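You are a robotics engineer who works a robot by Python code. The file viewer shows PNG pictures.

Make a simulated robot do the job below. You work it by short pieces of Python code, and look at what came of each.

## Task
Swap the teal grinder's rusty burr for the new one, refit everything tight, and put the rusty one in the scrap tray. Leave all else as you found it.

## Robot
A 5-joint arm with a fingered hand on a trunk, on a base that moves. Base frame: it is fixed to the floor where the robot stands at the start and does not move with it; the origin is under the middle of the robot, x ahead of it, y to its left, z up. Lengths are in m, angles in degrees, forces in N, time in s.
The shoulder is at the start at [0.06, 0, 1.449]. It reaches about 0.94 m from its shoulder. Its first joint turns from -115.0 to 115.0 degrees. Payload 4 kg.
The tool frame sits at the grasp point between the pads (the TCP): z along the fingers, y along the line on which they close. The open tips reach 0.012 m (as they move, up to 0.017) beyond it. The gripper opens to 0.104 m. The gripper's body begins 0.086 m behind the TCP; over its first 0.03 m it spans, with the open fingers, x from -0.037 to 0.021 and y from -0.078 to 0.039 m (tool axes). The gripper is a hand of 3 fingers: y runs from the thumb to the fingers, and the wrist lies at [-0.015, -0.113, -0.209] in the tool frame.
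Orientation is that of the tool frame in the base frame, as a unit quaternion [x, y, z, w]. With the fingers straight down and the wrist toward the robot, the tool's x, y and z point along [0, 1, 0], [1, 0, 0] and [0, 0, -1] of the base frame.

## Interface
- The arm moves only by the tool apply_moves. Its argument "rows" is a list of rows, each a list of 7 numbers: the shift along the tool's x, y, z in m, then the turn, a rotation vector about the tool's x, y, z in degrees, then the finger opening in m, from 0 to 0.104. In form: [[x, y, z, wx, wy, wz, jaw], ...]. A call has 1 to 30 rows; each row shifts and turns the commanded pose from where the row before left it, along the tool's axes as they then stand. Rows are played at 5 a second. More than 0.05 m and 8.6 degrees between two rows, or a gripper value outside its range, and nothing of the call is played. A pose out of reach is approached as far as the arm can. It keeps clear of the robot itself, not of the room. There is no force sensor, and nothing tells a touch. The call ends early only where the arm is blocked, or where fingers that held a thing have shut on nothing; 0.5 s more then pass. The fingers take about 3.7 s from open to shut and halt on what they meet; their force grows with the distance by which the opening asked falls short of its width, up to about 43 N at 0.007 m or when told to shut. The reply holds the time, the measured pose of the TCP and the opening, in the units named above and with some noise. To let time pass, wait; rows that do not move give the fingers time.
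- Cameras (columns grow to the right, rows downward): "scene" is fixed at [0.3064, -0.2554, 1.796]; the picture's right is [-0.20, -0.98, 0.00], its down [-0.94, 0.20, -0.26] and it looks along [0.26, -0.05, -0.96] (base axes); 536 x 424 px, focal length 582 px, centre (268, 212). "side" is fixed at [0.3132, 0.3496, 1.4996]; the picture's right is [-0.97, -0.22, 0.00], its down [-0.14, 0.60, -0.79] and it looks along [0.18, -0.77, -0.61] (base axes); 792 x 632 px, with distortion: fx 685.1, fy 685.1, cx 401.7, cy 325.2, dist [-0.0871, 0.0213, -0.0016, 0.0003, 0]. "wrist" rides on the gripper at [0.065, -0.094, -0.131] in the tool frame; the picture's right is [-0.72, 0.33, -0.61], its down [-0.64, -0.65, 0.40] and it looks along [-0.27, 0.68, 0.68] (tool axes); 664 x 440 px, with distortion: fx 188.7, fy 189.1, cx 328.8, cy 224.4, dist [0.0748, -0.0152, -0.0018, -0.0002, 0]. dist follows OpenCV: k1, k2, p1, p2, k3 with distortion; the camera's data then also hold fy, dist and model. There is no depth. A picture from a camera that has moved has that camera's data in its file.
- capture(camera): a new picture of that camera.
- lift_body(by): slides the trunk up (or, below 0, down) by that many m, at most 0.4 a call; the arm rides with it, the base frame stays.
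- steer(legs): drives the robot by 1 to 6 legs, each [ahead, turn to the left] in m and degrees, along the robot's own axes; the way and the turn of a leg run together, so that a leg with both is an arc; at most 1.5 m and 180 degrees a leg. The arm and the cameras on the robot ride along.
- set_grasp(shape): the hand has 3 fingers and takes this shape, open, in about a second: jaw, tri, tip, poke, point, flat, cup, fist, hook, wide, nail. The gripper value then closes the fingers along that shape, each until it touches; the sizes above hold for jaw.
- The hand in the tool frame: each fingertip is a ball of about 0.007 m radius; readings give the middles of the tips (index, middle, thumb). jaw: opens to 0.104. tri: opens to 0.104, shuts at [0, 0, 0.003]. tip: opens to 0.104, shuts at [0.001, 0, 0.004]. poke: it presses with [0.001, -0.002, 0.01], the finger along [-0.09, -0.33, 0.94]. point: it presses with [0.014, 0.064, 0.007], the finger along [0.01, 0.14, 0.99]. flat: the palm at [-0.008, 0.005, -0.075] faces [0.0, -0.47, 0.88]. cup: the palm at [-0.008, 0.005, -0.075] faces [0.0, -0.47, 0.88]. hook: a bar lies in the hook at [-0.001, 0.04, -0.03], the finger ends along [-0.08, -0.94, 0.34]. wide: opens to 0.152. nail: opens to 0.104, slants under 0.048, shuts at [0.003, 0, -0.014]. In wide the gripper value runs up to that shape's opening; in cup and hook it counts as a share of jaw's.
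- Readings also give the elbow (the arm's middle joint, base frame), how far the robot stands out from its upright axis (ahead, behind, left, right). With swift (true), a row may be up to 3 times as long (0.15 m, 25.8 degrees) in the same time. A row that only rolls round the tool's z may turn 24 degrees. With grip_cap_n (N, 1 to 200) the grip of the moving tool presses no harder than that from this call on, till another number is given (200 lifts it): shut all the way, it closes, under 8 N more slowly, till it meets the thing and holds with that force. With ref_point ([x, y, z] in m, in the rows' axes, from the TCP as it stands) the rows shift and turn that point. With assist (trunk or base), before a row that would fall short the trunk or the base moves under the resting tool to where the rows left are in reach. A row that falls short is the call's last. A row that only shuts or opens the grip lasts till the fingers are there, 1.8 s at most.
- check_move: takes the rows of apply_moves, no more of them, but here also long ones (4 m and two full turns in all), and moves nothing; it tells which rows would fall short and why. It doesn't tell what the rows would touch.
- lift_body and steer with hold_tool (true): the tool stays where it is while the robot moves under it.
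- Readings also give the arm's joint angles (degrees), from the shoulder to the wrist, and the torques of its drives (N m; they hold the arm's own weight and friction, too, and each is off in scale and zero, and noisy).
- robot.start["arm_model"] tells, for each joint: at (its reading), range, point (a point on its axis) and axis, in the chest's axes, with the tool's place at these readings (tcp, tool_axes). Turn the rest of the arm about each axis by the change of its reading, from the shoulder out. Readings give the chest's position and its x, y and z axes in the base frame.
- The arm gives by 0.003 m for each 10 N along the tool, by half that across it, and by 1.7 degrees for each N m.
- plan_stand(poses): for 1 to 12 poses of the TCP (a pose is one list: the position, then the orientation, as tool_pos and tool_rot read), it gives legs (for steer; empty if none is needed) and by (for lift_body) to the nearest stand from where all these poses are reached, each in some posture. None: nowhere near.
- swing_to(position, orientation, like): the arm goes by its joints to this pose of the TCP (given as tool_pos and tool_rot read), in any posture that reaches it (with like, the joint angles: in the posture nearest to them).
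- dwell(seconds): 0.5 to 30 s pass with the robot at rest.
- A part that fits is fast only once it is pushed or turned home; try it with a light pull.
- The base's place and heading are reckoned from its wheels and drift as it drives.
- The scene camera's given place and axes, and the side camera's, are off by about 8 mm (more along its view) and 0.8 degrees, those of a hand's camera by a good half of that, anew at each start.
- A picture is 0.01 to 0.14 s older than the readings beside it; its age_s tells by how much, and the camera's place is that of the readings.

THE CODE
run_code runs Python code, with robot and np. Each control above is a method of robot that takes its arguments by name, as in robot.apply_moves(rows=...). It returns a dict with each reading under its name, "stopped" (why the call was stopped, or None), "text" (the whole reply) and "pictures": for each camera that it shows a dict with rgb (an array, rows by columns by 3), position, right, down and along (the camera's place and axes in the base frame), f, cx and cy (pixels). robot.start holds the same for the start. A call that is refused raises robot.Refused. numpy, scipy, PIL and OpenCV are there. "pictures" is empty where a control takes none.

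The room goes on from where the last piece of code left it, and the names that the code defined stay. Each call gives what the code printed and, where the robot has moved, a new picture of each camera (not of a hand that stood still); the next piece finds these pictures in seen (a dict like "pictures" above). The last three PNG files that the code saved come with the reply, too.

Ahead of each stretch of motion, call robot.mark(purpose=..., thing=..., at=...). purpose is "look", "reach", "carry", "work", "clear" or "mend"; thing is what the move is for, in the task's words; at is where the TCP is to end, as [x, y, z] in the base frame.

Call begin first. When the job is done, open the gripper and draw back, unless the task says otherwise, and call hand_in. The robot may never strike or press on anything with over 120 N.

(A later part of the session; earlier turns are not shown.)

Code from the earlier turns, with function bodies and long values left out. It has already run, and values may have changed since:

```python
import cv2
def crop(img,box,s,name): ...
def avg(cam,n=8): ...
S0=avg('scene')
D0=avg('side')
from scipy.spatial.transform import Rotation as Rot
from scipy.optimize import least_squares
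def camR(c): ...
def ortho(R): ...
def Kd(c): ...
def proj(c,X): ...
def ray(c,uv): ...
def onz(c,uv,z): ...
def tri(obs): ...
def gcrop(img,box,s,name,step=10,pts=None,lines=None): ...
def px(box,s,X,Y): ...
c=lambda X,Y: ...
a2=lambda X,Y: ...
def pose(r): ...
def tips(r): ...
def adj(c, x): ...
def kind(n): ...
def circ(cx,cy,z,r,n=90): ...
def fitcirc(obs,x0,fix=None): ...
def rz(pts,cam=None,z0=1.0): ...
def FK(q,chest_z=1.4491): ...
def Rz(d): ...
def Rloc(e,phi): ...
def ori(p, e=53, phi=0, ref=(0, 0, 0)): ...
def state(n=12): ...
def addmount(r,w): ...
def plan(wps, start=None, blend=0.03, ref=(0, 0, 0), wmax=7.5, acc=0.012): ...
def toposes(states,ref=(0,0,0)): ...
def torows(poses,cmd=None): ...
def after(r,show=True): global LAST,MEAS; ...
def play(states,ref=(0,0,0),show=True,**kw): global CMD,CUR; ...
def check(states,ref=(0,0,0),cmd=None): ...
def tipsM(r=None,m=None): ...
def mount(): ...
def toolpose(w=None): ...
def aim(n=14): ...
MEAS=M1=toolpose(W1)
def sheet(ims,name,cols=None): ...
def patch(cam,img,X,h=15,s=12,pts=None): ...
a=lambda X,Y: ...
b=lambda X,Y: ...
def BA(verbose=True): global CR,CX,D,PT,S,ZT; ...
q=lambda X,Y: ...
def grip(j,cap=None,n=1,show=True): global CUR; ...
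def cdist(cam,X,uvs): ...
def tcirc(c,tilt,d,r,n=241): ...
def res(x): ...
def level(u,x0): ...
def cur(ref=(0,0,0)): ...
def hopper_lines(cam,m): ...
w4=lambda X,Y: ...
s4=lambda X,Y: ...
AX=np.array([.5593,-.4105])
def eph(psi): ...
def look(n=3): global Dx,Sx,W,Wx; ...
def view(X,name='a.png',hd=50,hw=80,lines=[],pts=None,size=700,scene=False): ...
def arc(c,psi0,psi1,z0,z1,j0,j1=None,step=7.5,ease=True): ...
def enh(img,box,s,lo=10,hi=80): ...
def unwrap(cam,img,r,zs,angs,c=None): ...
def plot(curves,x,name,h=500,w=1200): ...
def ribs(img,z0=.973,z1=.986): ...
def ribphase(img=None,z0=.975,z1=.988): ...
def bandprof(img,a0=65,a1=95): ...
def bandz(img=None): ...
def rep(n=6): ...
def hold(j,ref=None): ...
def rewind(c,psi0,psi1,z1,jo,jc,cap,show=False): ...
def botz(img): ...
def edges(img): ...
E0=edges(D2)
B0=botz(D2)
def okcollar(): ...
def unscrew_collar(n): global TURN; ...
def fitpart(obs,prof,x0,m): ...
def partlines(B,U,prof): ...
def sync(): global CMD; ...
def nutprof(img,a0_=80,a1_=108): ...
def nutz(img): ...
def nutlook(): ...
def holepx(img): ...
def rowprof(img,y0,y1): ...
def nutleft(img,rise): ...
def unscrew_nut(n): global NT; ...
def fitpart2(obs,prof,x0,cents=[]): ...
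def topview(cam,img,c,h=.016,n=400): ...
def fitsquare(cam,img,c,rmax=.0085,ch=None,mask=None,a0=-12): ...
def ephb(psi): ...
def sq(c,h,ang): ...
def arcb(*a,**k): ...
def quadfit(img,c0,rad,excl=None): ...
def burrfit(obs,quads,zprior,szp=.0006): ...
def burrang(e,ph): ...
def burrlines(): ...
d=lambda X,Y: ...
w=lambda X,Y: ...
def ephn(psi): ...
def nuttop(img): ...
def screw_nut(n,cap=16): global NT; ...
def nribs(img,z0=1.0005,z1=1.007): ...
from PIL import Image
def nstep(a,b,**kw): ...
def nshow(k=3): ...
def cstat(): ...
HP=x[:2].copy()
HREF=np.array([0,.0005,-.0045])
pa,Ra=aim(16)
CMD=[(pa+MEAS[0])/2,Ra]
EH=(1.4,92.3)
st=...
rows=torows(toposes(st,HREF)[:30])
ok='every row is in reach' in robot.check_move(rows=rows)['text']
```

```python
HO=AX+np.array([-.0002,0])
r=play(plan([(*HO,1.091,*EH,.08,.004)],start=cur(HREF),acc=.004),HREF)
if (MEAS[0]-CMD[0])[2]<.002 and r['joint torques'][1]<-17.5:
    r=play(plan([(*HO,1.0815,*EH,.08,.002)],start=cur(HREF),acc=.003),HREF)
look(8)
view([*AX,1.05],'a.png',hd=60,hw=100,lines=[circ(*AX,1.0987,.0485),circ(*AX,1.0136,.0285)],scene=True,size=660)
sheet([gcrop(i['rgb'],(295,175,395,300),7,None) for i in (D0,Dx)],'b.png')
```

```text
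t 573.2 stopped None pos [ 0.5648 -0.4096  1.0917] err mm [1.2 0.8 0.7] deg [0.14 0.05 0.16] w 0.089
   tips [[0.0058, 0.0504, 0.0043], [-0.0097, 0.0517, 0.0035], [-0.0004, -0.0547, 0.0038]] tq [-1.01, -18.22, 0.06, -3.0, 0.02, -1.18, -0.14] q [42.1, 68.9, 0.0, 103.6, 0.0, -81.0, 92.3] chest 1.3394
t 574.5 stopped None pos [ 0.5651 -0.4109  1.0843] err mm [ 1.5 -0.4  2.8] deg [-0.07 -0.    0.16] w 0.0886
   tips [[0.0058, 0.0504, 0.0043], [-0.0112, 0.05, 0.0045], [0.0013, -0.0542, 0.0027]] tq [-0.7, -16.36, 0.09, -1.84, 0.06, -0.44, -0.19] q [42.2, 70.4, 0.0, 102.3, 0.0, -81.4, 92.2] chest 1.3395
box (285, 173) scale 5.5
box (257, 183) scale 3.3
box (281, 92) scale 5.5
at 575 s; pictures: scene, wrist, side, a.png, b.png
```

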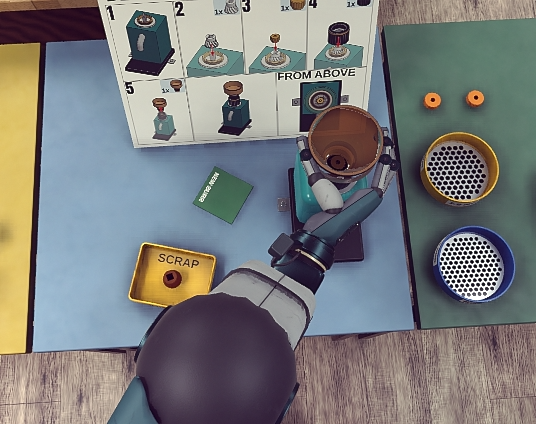

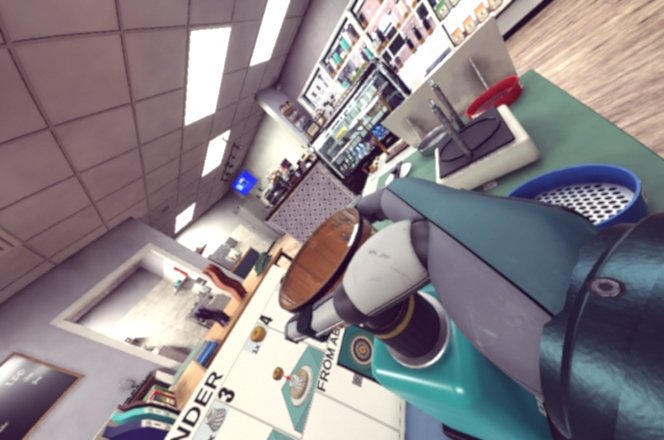

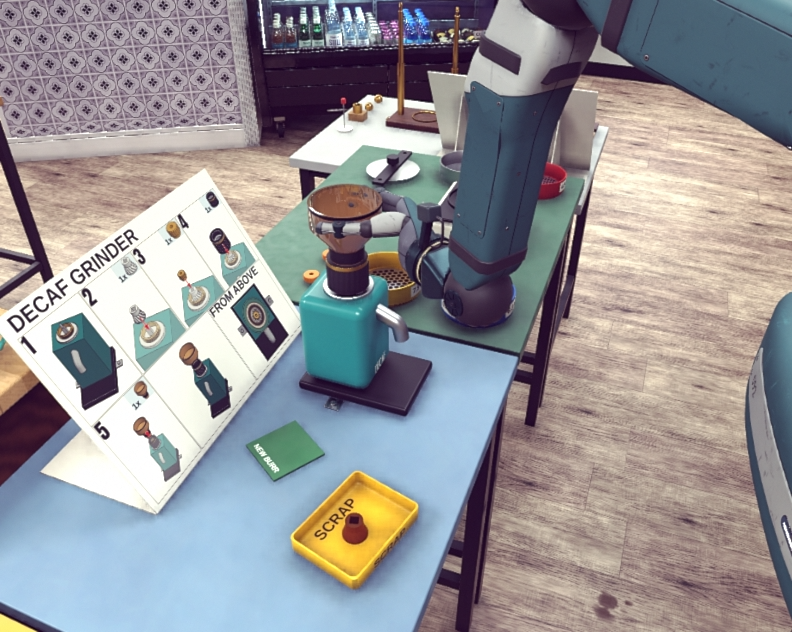

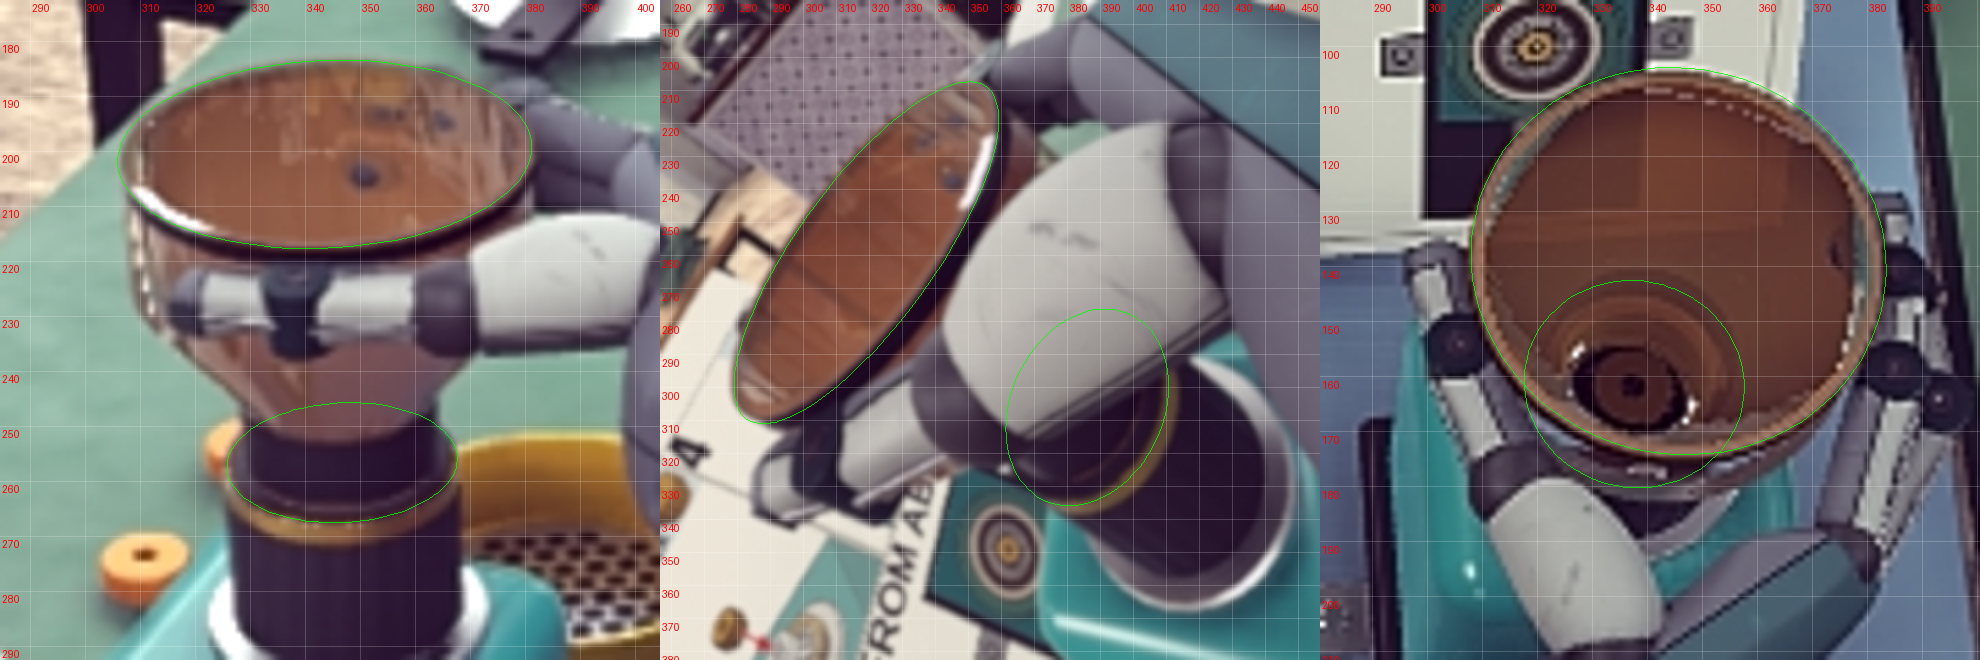

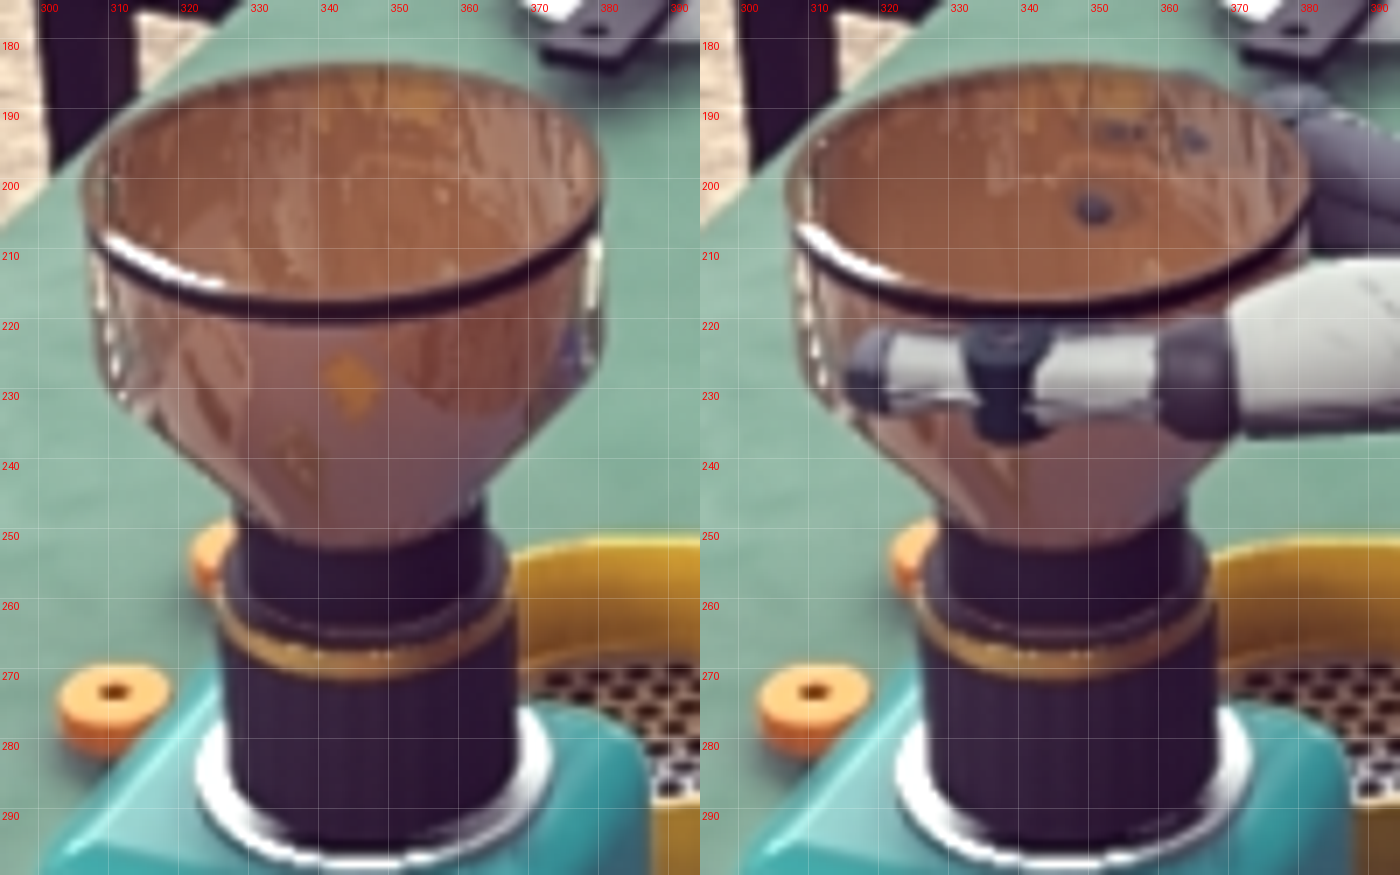

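```python
def rimpx(img):
    a=img['rgb'].astype(float)[...,1];o=[]
    for (y0,y1,x0,x1,sg) in [(176,190,336,356,-1),(248,257,340,351,-1)]:
        u=a[y0:y1,x0:x1].mean(1);g=np.clip(sg*np.diff(u)-2,0,None);o.append((g*(np.arange(y0,y1-1)+.5)).sum()/g.sum())
    u=a[202:206,303:310].mean(0);g=np.clip(-np.diff(u)-2,0,None);o.append((g*(np.arange(303,309)+.5)).sum()/g.sum())
    return np.array(o)
R0=rimpx(D0)
def hstat():
    d=rimpx(avg('side',6))-R0;print('   rise mm (rim, neck)',(-d[:2]/.68).round(2),'side px',d[2].round(2))
hstat()
robot.mark(purpose='work',thing="the grinder's hopper",at=[AX[0]+.004,AX[1],1.083])
HO=AX+np.array([0.0001,0])
play(plan([(*HO,1.0765,*EH,.08,.002)],start=cur(HREF),acc=.003),HREF);hstat()
play(plan([(*HO,1.0845,*EH,.08,.002)],start=cur(HREF),acc=.003),HREF);hstat()
pa,Ra=aim(10);print('aim-CMD',((pa-CMD[0])*1000).round(1))
```

```text
rise mm (rim, neck) [-0.14  0.03] side px 0.68
t 575.4 stopped None pos [ 0.5644 -0.411   1.0815] err mm [ 0.5 -0.6  4.9] deg [-0.39 -0.1   0.06] w 0.0886
   tips [[0.0074, 0.0511, 0.0029], [-0.0099, 0.0499, 0.0038], [0.003, -0.0538, 0.0029]] tq [-0.25, -12.24, 0.13, 0.35, 0.05, 1.48, -0.35] q [42.2, 71.0, 0.0, 101.6, 0.0, -81.5, 92.0] chest 1.3408
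   rise mm (rim, neck) [-0.32 -0.02] side px 0.36
t 576.8 stopped None pos [ 0.5648 -0.4103  1.084 ] err mm [ 0.8  0.1 -0.6] deg [ 0.07  0.03 -0.  ] w 0.089
   tips [[0.0067, 0.051, 0.0038], [-0.0108, 0.0495, 0.0041], [-0.0011, -0.0538, 0.0032]] tq [-0.48, -18.69, 0.07, -3.49, 0.03, -1.36, -0.1] q [42.2, 70.0, 0.0, 102.7, 0.0, -81.2, 92.4] chest 1.3397
   rise mm (rim, neck) [1.01 0.89] side px 1.84
aim-CMD [ 0.5  0.2 -0.3]
at 577 s; pictures: scene, wrist, side
```

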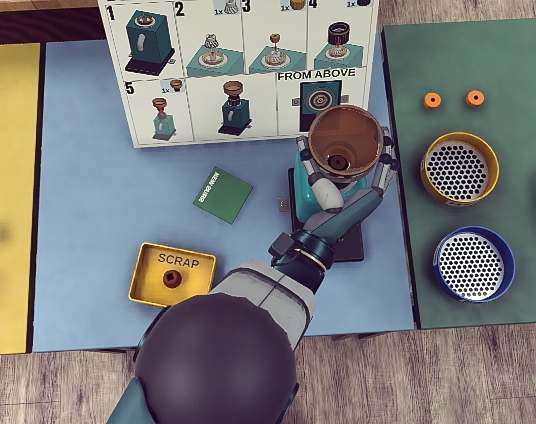

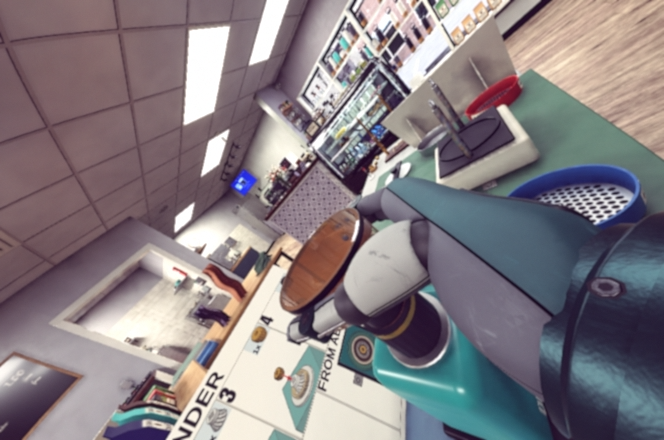

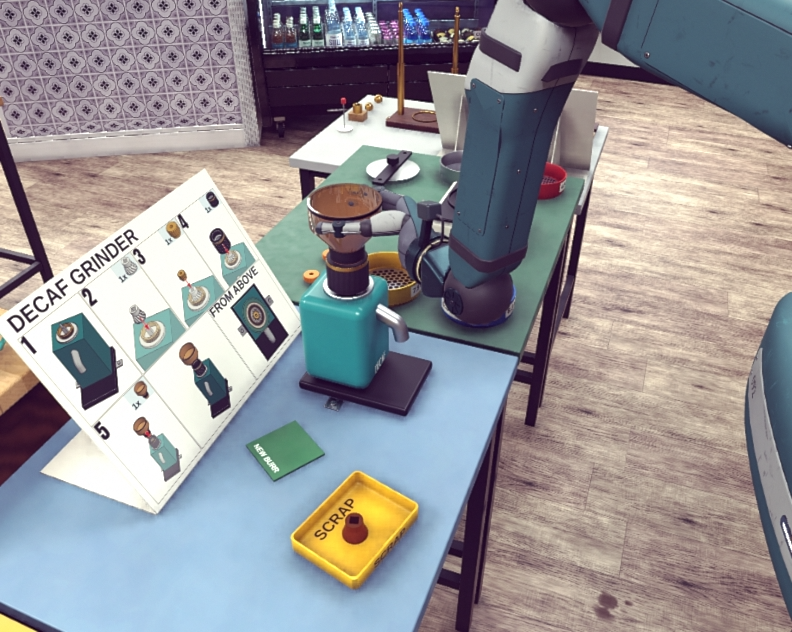

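```python
ks=[k for k in ('D0','D1','Da','Db','D2','D3') if isinstance(globals()[k],dict)]
for k in ks:
    d=rimpx(globals()[k])-R0;print(k,(-d[:2]/.68).round(2),d[2].round(2))
sheet([gcrop(globals()[k]['rgb'],(295,170,405,300),5,None) for k in ks],'a.png',3)
g=list(globals().keys());i=g.index('S1');print(g[i-25:i+70])
```

```text
D0 [-0. -0.] 0.0
D1 [-0.01  0.32] 0.03
code120:5: RuntimeWarning: invalid value encountered in scalar divide
  u=a[202:206,303:310].mean(0);g=np.clip(-np.diff(u)-2,0,None);o.append((g*(np.arange(303,309)+.5)).sum()/g.sum())
Da [4.73 5.39] nan
Db [-0.23  5.28] nan
D2 [-3.63  5.59] 0.06
code120:4: RuntimeWarning: invalid value encountered in scalar divide
  u=a[y0:y1,x0:x1].mean(1);g=np.clip(sg*np.diff(u)-2,0,None);o.append((g*(np.arange(y0,y1-1)+.5)).sum()/g.sum())
D3 [ nan 5.45] nan
['r', 'ws', 'w', 'ph', 'MT', 'addmount', 'MPRI', 'toolpose', 'CMD', 'CUR', 'LAST', 'plan', 'toposes', 'torows', 'after', 'play', 'check', 'ZH', 'Rg', 'pg', 'pre', 'pre2', 'st', 'st2', 'MEAS', 'S1', 'D1', 'W1', 'R1', 'M1', 'tipsM', 'T1', 'm', 'pf', 'Rf', 'd', 'mount', 'KEY', 'aim', 'time', 't0', 'pa', 'Ra', 'sheet', 'patch', 'CI', 'CR', 'q', 'dx', 'HREF', 'grip', 'Da', 'Db', 'S2', 'D2', 'W2', 'M2', 'cdist', 'tcirc', 's', 'obs', 'res', 'o', 'hx', 'up', 'hb', 'HB', 'HU', 'level', 'eh', 'cur', 'HP', 'S3', 'D3', 'W3', 'M3', 'hopper_lines', 'HOP_CMD', 'S4', 'D4', 'W4', 'M4', 'T4', 'w4', 's4', 'eph', 'G', 'c0', 'look', 'view', 'Sx', 'Dx', 'Wx', 'ZC', 'Wa']
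at 577 s; pictures: a.png
```

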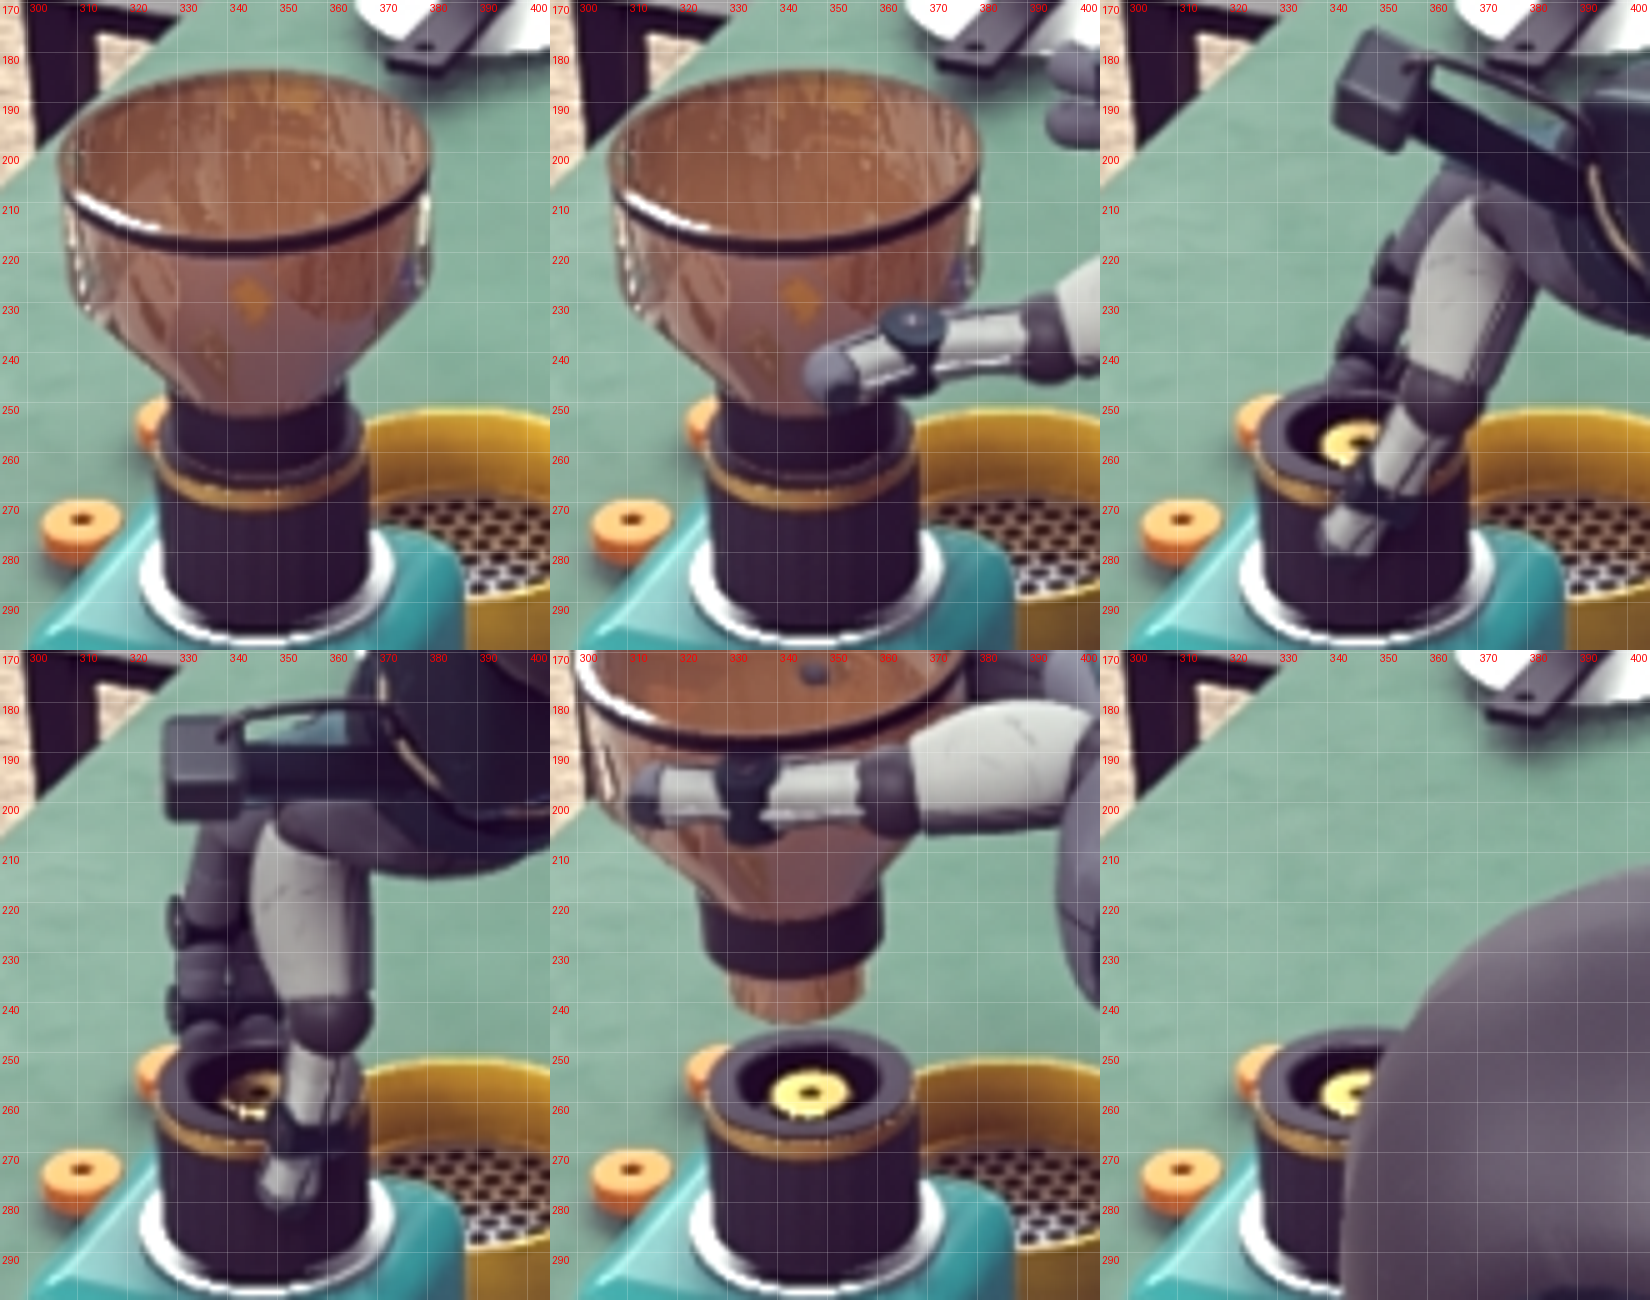

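```python
from scipy.ndimage import map_coordinates,gaussian_filter
def shift(A,B,mask):
    a=gaussian_filter(A['rgb'].astype(float),(.7,.7,0));b=gaussian_filter(B['rgb'].astype(float),(.7,.7,0));yy,xx=np.nonzero(mask)
    def res(x): return np.concatenate([map_coordinates(b[...,c],[yy+x[1],xx+x[0]],order=1)*x[2]-a[yy,xx,c] for c in range(3)])
    return least_squares(res,[.3,.1,1],loss='soft_l1',f_scale=4,diff_step=None,x_scale=[1,1,.1]).x[:2]
def ringmask(cam,img,z,r,a0,a1,w=3):
    m=np.zeros(img['rgb'].shape[:2],np.uint8);t=np.radians(np.arange(a0,a1,1.))
    u=proj(cam,np.c_[AX[0]+r*np.cos(t),AX[1]+r*np.sin(t),np.full(len(t),z)])
    for p in u: cv2.circle(m,(int(round(p[0])),int(round(p[1]))),w,1,-1)
    return m>0
import cv2
MS=ringmask(S,S0,1.0987,.047,-50,60)|ringmask(S,S0,1.0987,.047,150,210,2)
MD=ringmask(D,D0,1.0987,.0485,-85,30)
MN=np.zeros_like(MD);MN[246:262,325:333]=1;MN[245:250,360:368]=1;MN[249:256,336:355]=1
def hpose(n=5):
    s_,d_=avg('scene',n),avg('side',n)
    a=shift(S0,s_,MS);b=shift(D0,d_,MD);c=shift(D0,d_,MN)
    X=np.r_[AX,1.0987];J=lambda cam:np.array([(proj(cam,X+e*.001)-proj(cam,X))[0] for e in np.eye(3)]).T
    d=np.linalg.lstsq(np.vstack([J(S),J(D)]),np.r_[a,b],rcond=None)[0]
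    print('   rim mm',d.round(2),'px',a.round(2),b.round(2),'neck px',c.round(2));return d
hpose(8)
c=robot.capture(camera='side');print([k for k in c.keys()]);print(c.get('joint torques'),robot.capture(camera='side').get('joint torques'))
look(6)
sheet([gcrop(i['rgb'],(318,232,378,277),13,None) for i in (D0,Dx)],'a.png')
```

```text
rim mm [-1.21  0.73  1.67] px [-0.19  0.37] [ 0.78 -0.8 ] neck px [ 0.4  -0.48]
['stopped', 'text', 'taken', 'pictures']
None None
at 577 s; pictures: a.png
```

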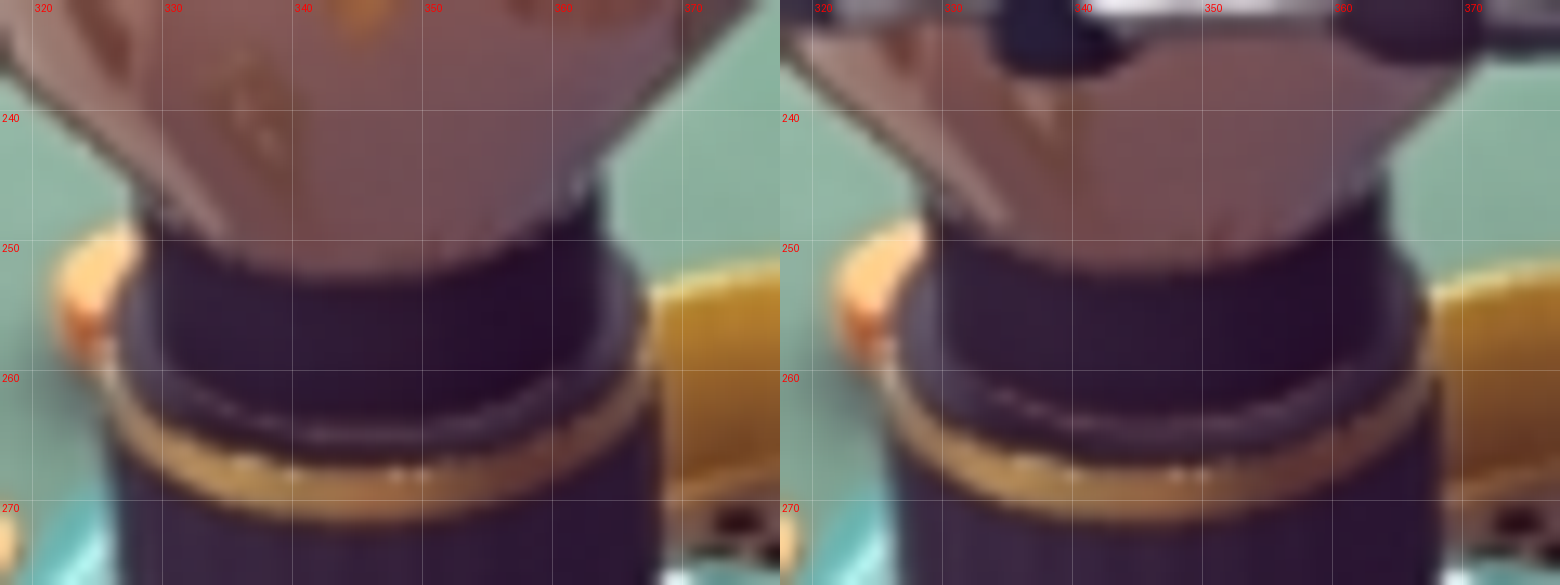

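```python
HO=AX+np.array([.0009,-.0005])
robot.mark(purpose='work',thing="the grinder's hopper",at=[AX[0]+.005,AX[1],1.083])
up=plan([(*HO,1.115,*EH,.08,.008)],start=cur(HREF),acc=.005)
dn=plan([(*HO,1.089,*EH,.08,.005)],start=up[-1],acc=.004)
play(np.vstack([up,up[-1:],dn]),HREF);hpose()
for z in (1.0855,1.0825):
    play(plan([(*HO,z,*EH,.08,.0015)],start=cur(HREF),acc=.003),HREF);hpose();hstat()
```

```text
t 579.8 stopped None pos [ 0.564  -0.4106  1.0892] err mm [-0.7  0.3  0.2] deg [0.08 0.01 0.05] w 0.0885
   tips [[0.0067, 0.051, 0.0038], [-0.0108, 0.0495, 0.0041], [0.0, -0.0542, 0.0032]] tq [-0.2, -19.32, -0.05, -2.93, 0.03, -1.26, -0.08] q [42.1, 69.3, 0.0, 103.1, 0.0, -81.0, 92.3] chest 1.3398
   rim mm [-0.28  0.83  5.73] px [-0.02 -1.52] [-0.06 -3.67] neck px [ 0.11 -3.46]
t 580.7 stopped None pos [ 0.5645 -0.411   1.0851] err mm [-0.2 -0.1 -0.4] deg [-0.    0.03  0.06] w 0.0885
   tips [[0.0067, 0.051, 0.0038], [-0.0108, 0.0495, 0.0041], [0.0, -0.0542, 0.0032]] tq [-0.79, -18.87, 0.07, -3.27, 0.05, -1.16, -0.11] q [42.2, 69.9, 0.0, 102.7, 0.0, -81.2, 92.3] chest 1.3398
   rim mm [-0.89  0.56  2.44] px [-0.03 -0.1 ] [ 0.54 -1.42] neck px [ 0.39 -1.19]
   rise mm (rim, neck) [2.14 2.22] side px 0.23
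t 581.4 stopped None pos [ 0.5649 -0.4109  1.083 ] err mm [0.1 0.  0.4] deg [ 0.1  -0.09  0.06] w 0.0885
   tips [[0.0067, 0.051, 0.0038], [-0.0108, 0.0495, 0.0041], [0.0, -0.0542, 0.0032]] tq [-0.84, -18.2, 0.07, -3.19, 0.06, -1.06, -0.11] q [42.1, 70.3, 0.0, 102.4, 0.0, -81.2, 92.3] chest 1.3398
   rim mm [-0.22  0.38  0.03] px [-0.21  0.31] [-0.02  0.09] neck px [ 0.21 -0.03]
   rise mm (rim, neck) [-0.17  0.  ] side px 0.16
at 581 s; pictures: scene, wrist, side
```

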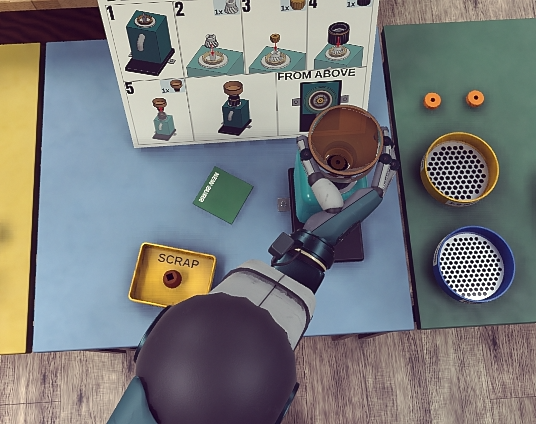

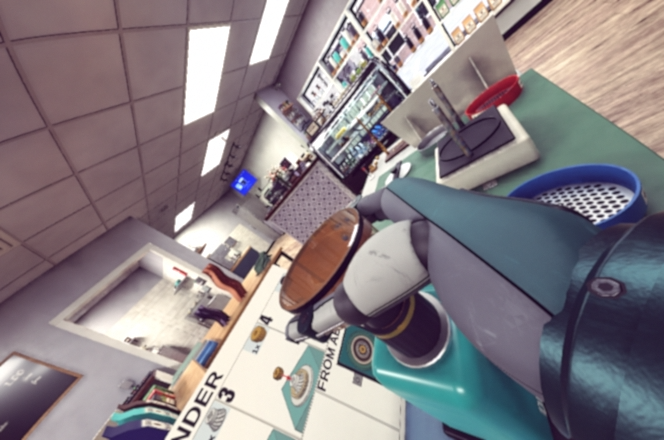

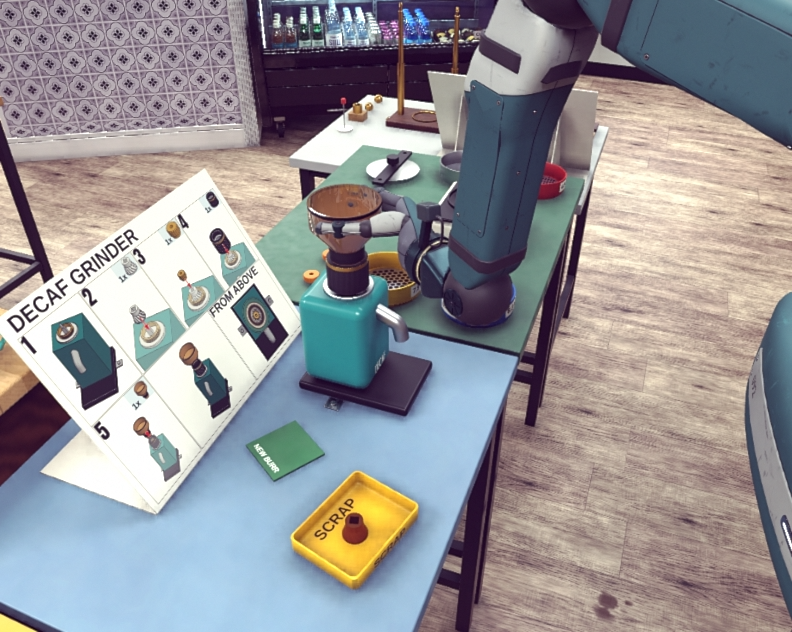

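```python
dn=plan([(*HO,1.071,*EH,.08,.003)],start=cur(HREF),acc=.003)
play(np.vstack([dn,dn[-1:]]),HREF);hpose();hstat()
play(plan([(*HO,1.080,*EH,.08,.003)],start=cur(HREF),acc=.003),HREF);hpose();hstat()
pa,Ra=aim(10);print('aim-CMD',((pa-CMD[0])*1000).round(1))
```

```text
t 582.9 stopped None pos [ 0.5636 -0.4119  1.0796] err mm [-1.1 -1.   8.6] deg [-0.73 -0.11 -0.03] w 0.0874
   tips [[0.0081, 0.0506, 0.0034], [-0.0091, 0.0499, 0.0036], [0.0048, -0.0539, 0.0036]] tq [-2.22, -7.07, 0.09, 2.7, 0.05, 3.16, -0.55] q [42.1, 71.6, 0.0, 101.0, 0.0, -81.7, 91.9] chest 1.3415
   rim mm [-0.23  0.31 -0.05] px [-0.15  0.35] [-0.01  0.12] neck px [ 0.29 -0.04]
   rise mm (rim, neck) [-0.24 -0.03] side px 0.33
t 584.2 stopped None pos [ 0.5651 -0.4121  1.0809] err mm [ 0.4 -1.2  0.8] deg [-0.27  0.04 -0.  ] w 0.0876
   tips [[0.007, 0.0507, 0.0039], [-0.0113, 0.0496, 0.0042], [0.002, -0.0543, 0.0033]] tq [-1.35, -16.88, 0.08, -2.33, 0.05, -0.35, -0.09] q [42.1, 70.7, 0.0, 102.0, 0.0, -81.4, 92.1] chest 1.3407
   rim mm [-0.08  0.21 -0.11] px [-0.13  0.2 ] [-0.06  0.13] neck px [ 0.17 -0.03]
   rise mm (rim, neck) [-0.26  0.04] side px 0.25
aim-CMD [ 0.4 -0.1 -0.1]
at 584 s; pictures: scene, wrist, side
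```

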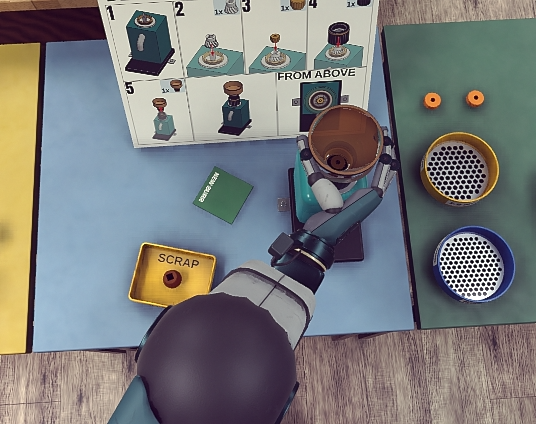

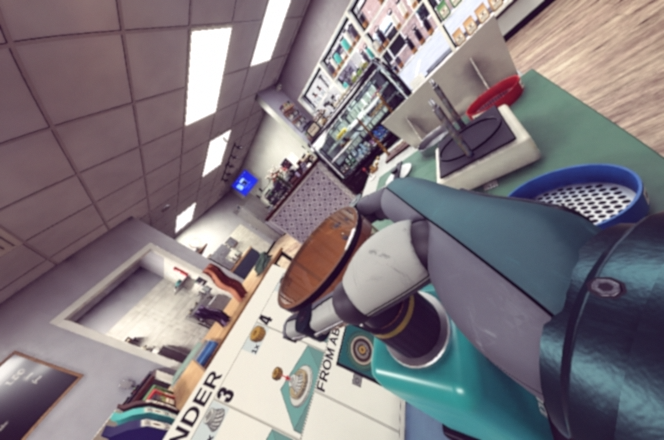

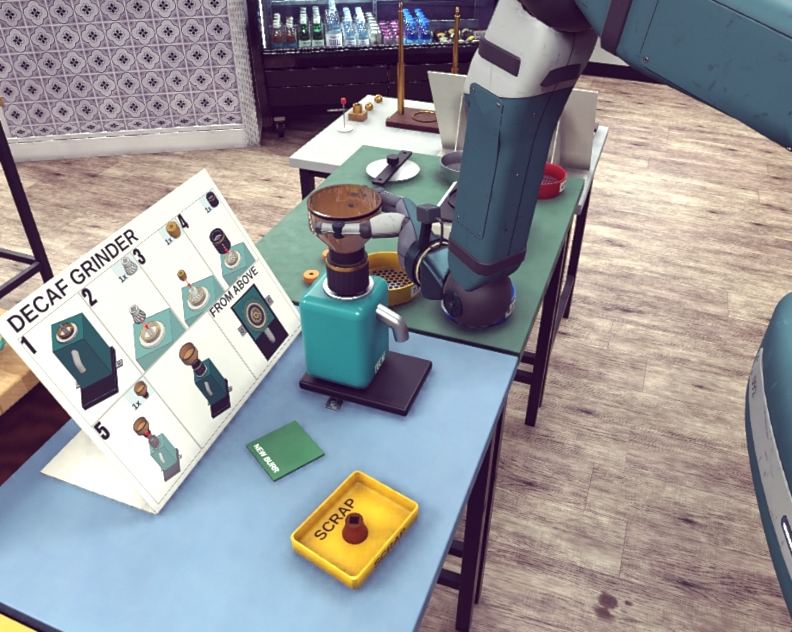

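```python
robot.mark(purpose='clear',thing="the grinder's hopper",at=[.435,-.41,1.16])
s=hold(.135,HREF)
st=plan([(.50,HO[1],1.10,*EH,.135,.014,.03),(.43,HO[1],1.16,8,90,.135,.018)],start=s,acc=.005)
txt=robot.check_move(rows=[r_[:6]+[.1] for r_ in torows(toposes(st,HREF))])['text'];print(txt)
grip(.135,None,1);hpose();hstat()
if 'every row is in reach' in txt: play(st,HREF)
hpose(10);hstat()
look(8)
print('collar',botz(Dx)-B0,edges(Dx)-E0,bandz(Dx),ribphase())
sheet([gcrop(i['rgb'],(295,175,395,300),7,None,step=0) for i in (D0,Dx)],'b.png')
sheet([Image.fromarray(np.uint8(i['rgb'])) for i in (D0,Dx,S0,Sx)],'a.png',2)
```

```text
every row is in reach
fingertips at the last pose, as now bent (base frame): [[0.427, -0.462, 1.162], [0.425, -0.459, 1.144], [0.452, -0.36, 1.166]]
t 585.5 stopped None pos [ 0.564  -0.4115  1.0797] err mm [-0.7 -0.6 -0.4] deg [ 0.18  0.07 -0.09] w 0.135
   tips [[0.0063, 0.0739, -0.0077], [-0.0113, 0.0747, -0.006], [-0.0002, -0.075, -0.0079]] tq [-0.59, -18.68, 0.11, -3.2, 0.04, -1.06, -0.14] q [42.2, 70.7, 0.0, 102.0, 0.0, -81.2, 92.3] chest 1.3407
   rim mm [-0.03  0.23 -0.04] px [-0.16  0.1 ] [-0.05  0.1 ] neck px [0.01 0.07]
   rise mm (rim, neck) [-0.17  0.02] side px -0.11
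t 588.3 stopped None pos [ 0.4351 -0.4116  1.1586] err mm [ 0.6 -0.  -0.9] deg [-0.14  0.01  0.06] w 0.1349
   tips [[0.0063, 0.0739, -0.0077], [-0.0113, 0.0747, -0.006], [-0.0001, -0.0739, -0.0073]] tq [-0.1, -15.57, 0.13, -1.91, 0.04, -0.97, -0.17] q [51.2, 49.8, 0.0, 130.2, 0.0, -82.1, 89.9] chest 1.3407
   rim mm [-0.03  0.22 -0.05] px [-0.16  0.1 ] [-0.05  0.1 ] neck px [0.   0.04]
   rise mm (rim, neck) [-0.17 -0.1 ] side px -0.11
collar 0.0 [-0.06  0.02] 1.01072 (np.float64(11.7), np.float64(68.7))
at 588 s; pictures: scene, wrist, side, b.png, a.png
```

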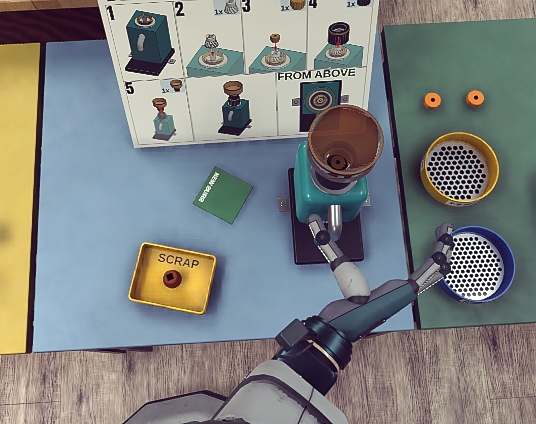

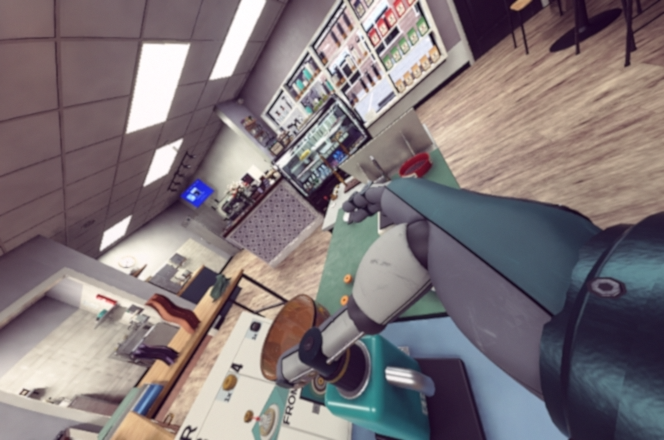

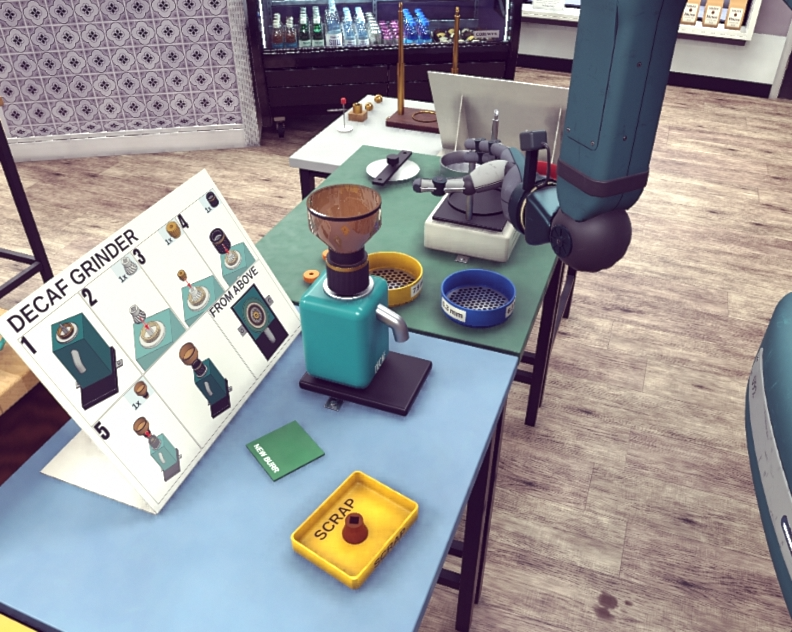

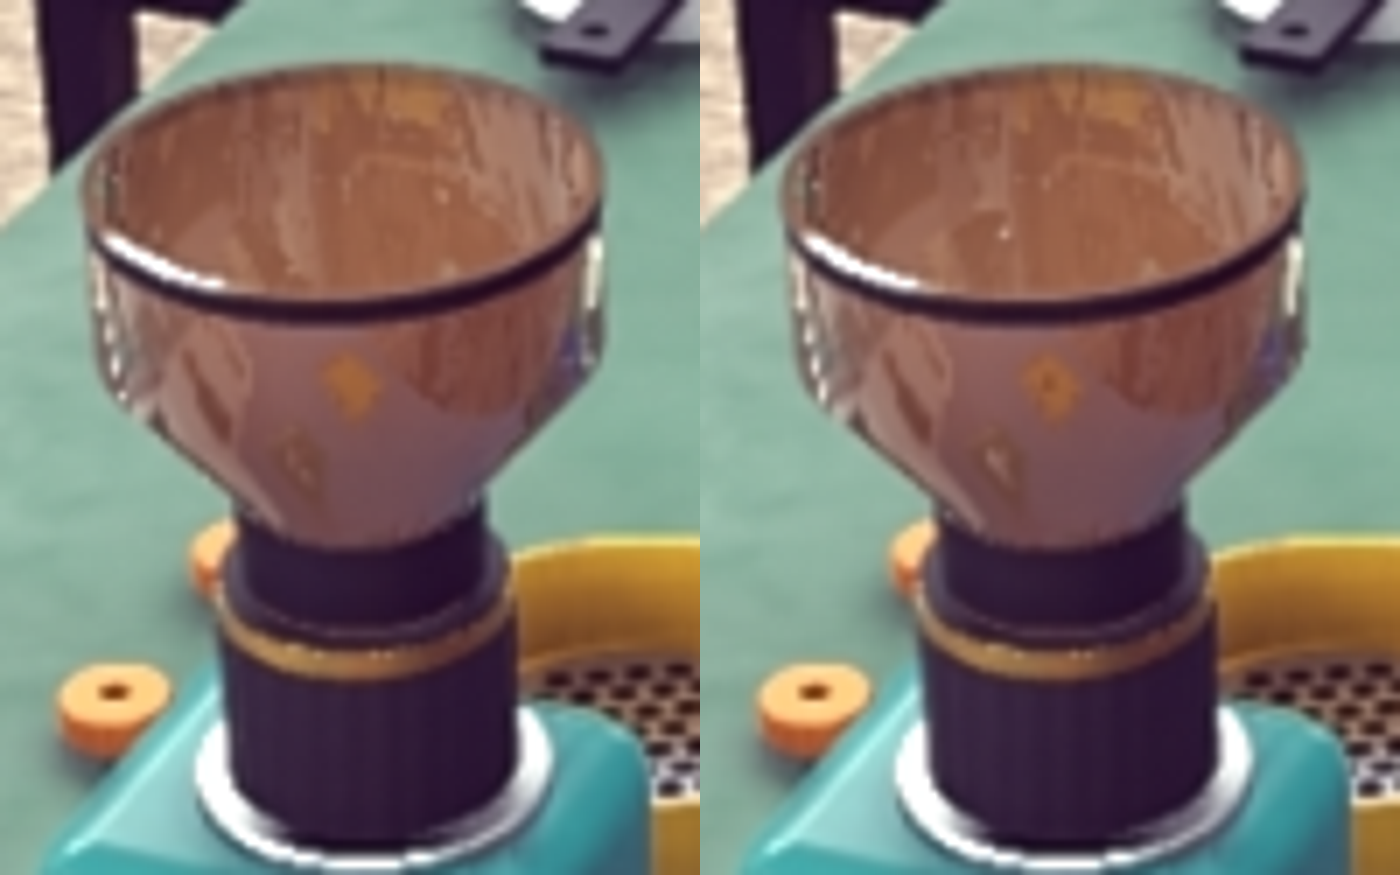

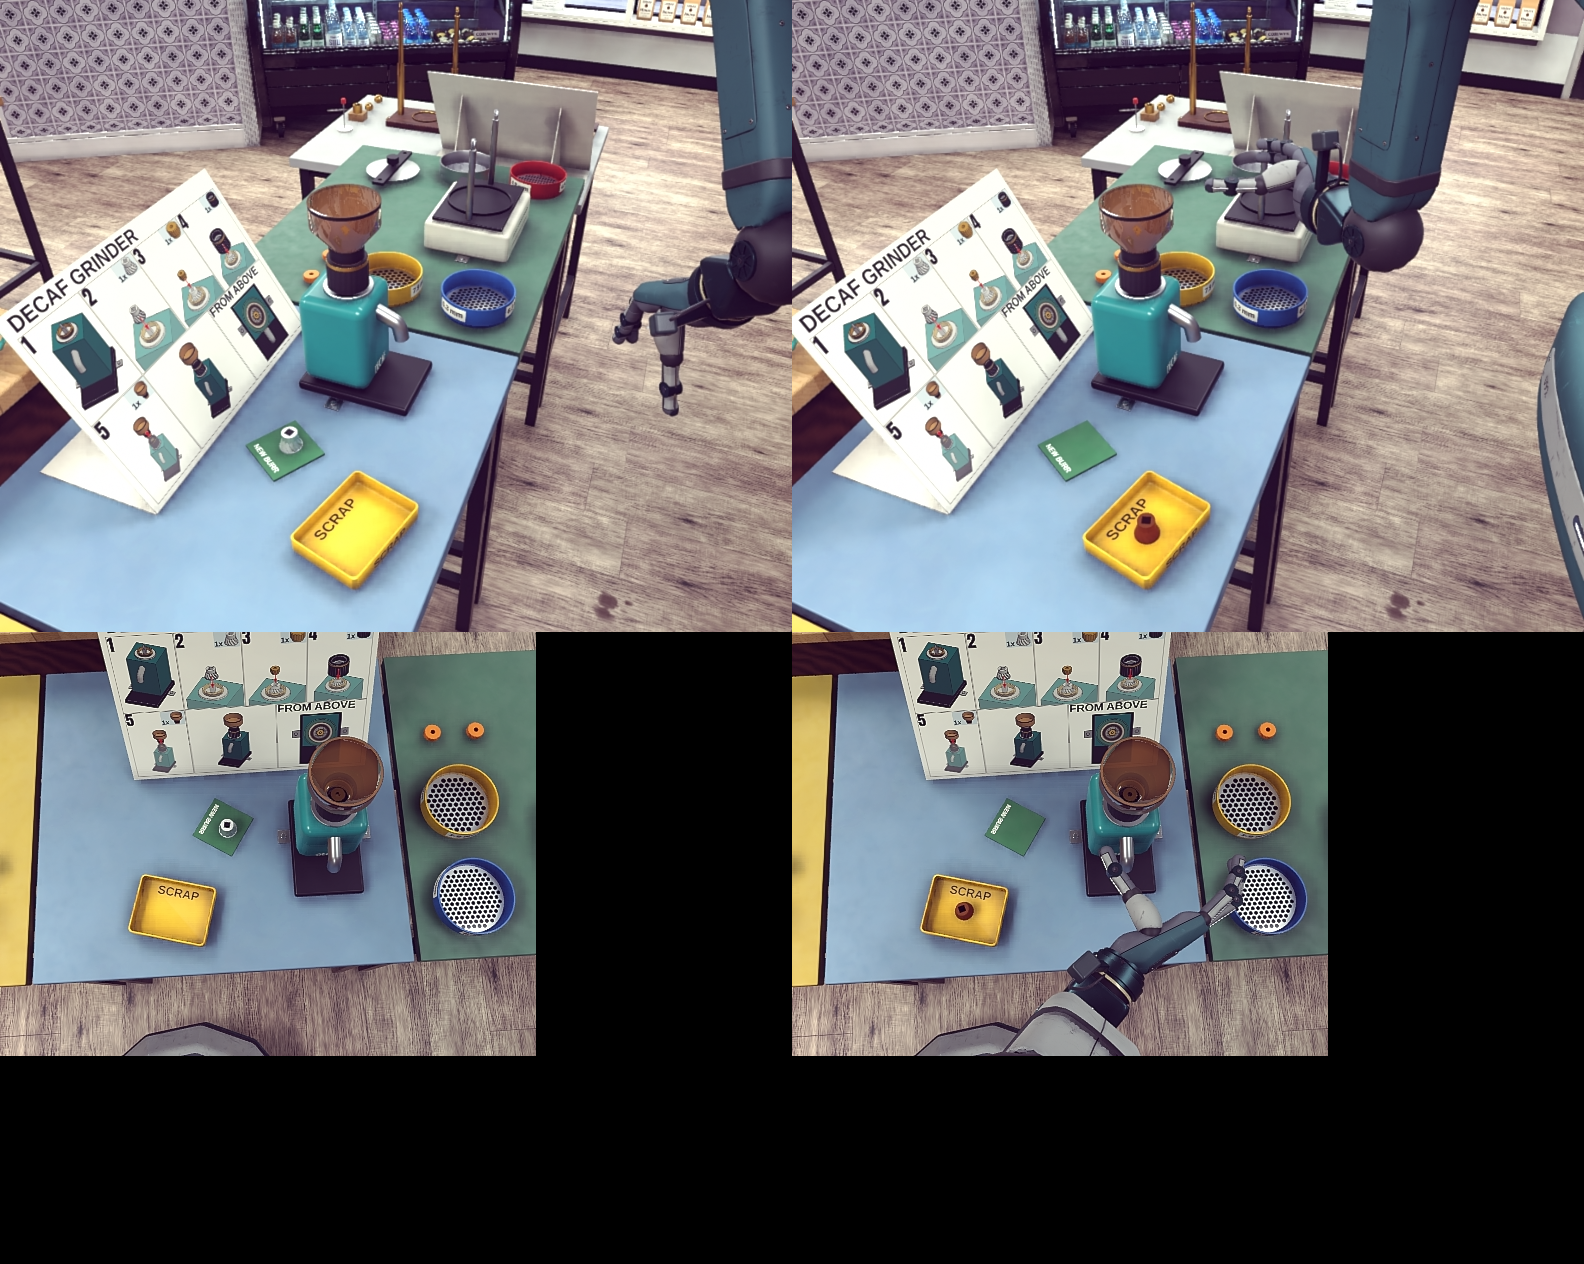

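Request:
hand_in()

```text
Handed in.
```

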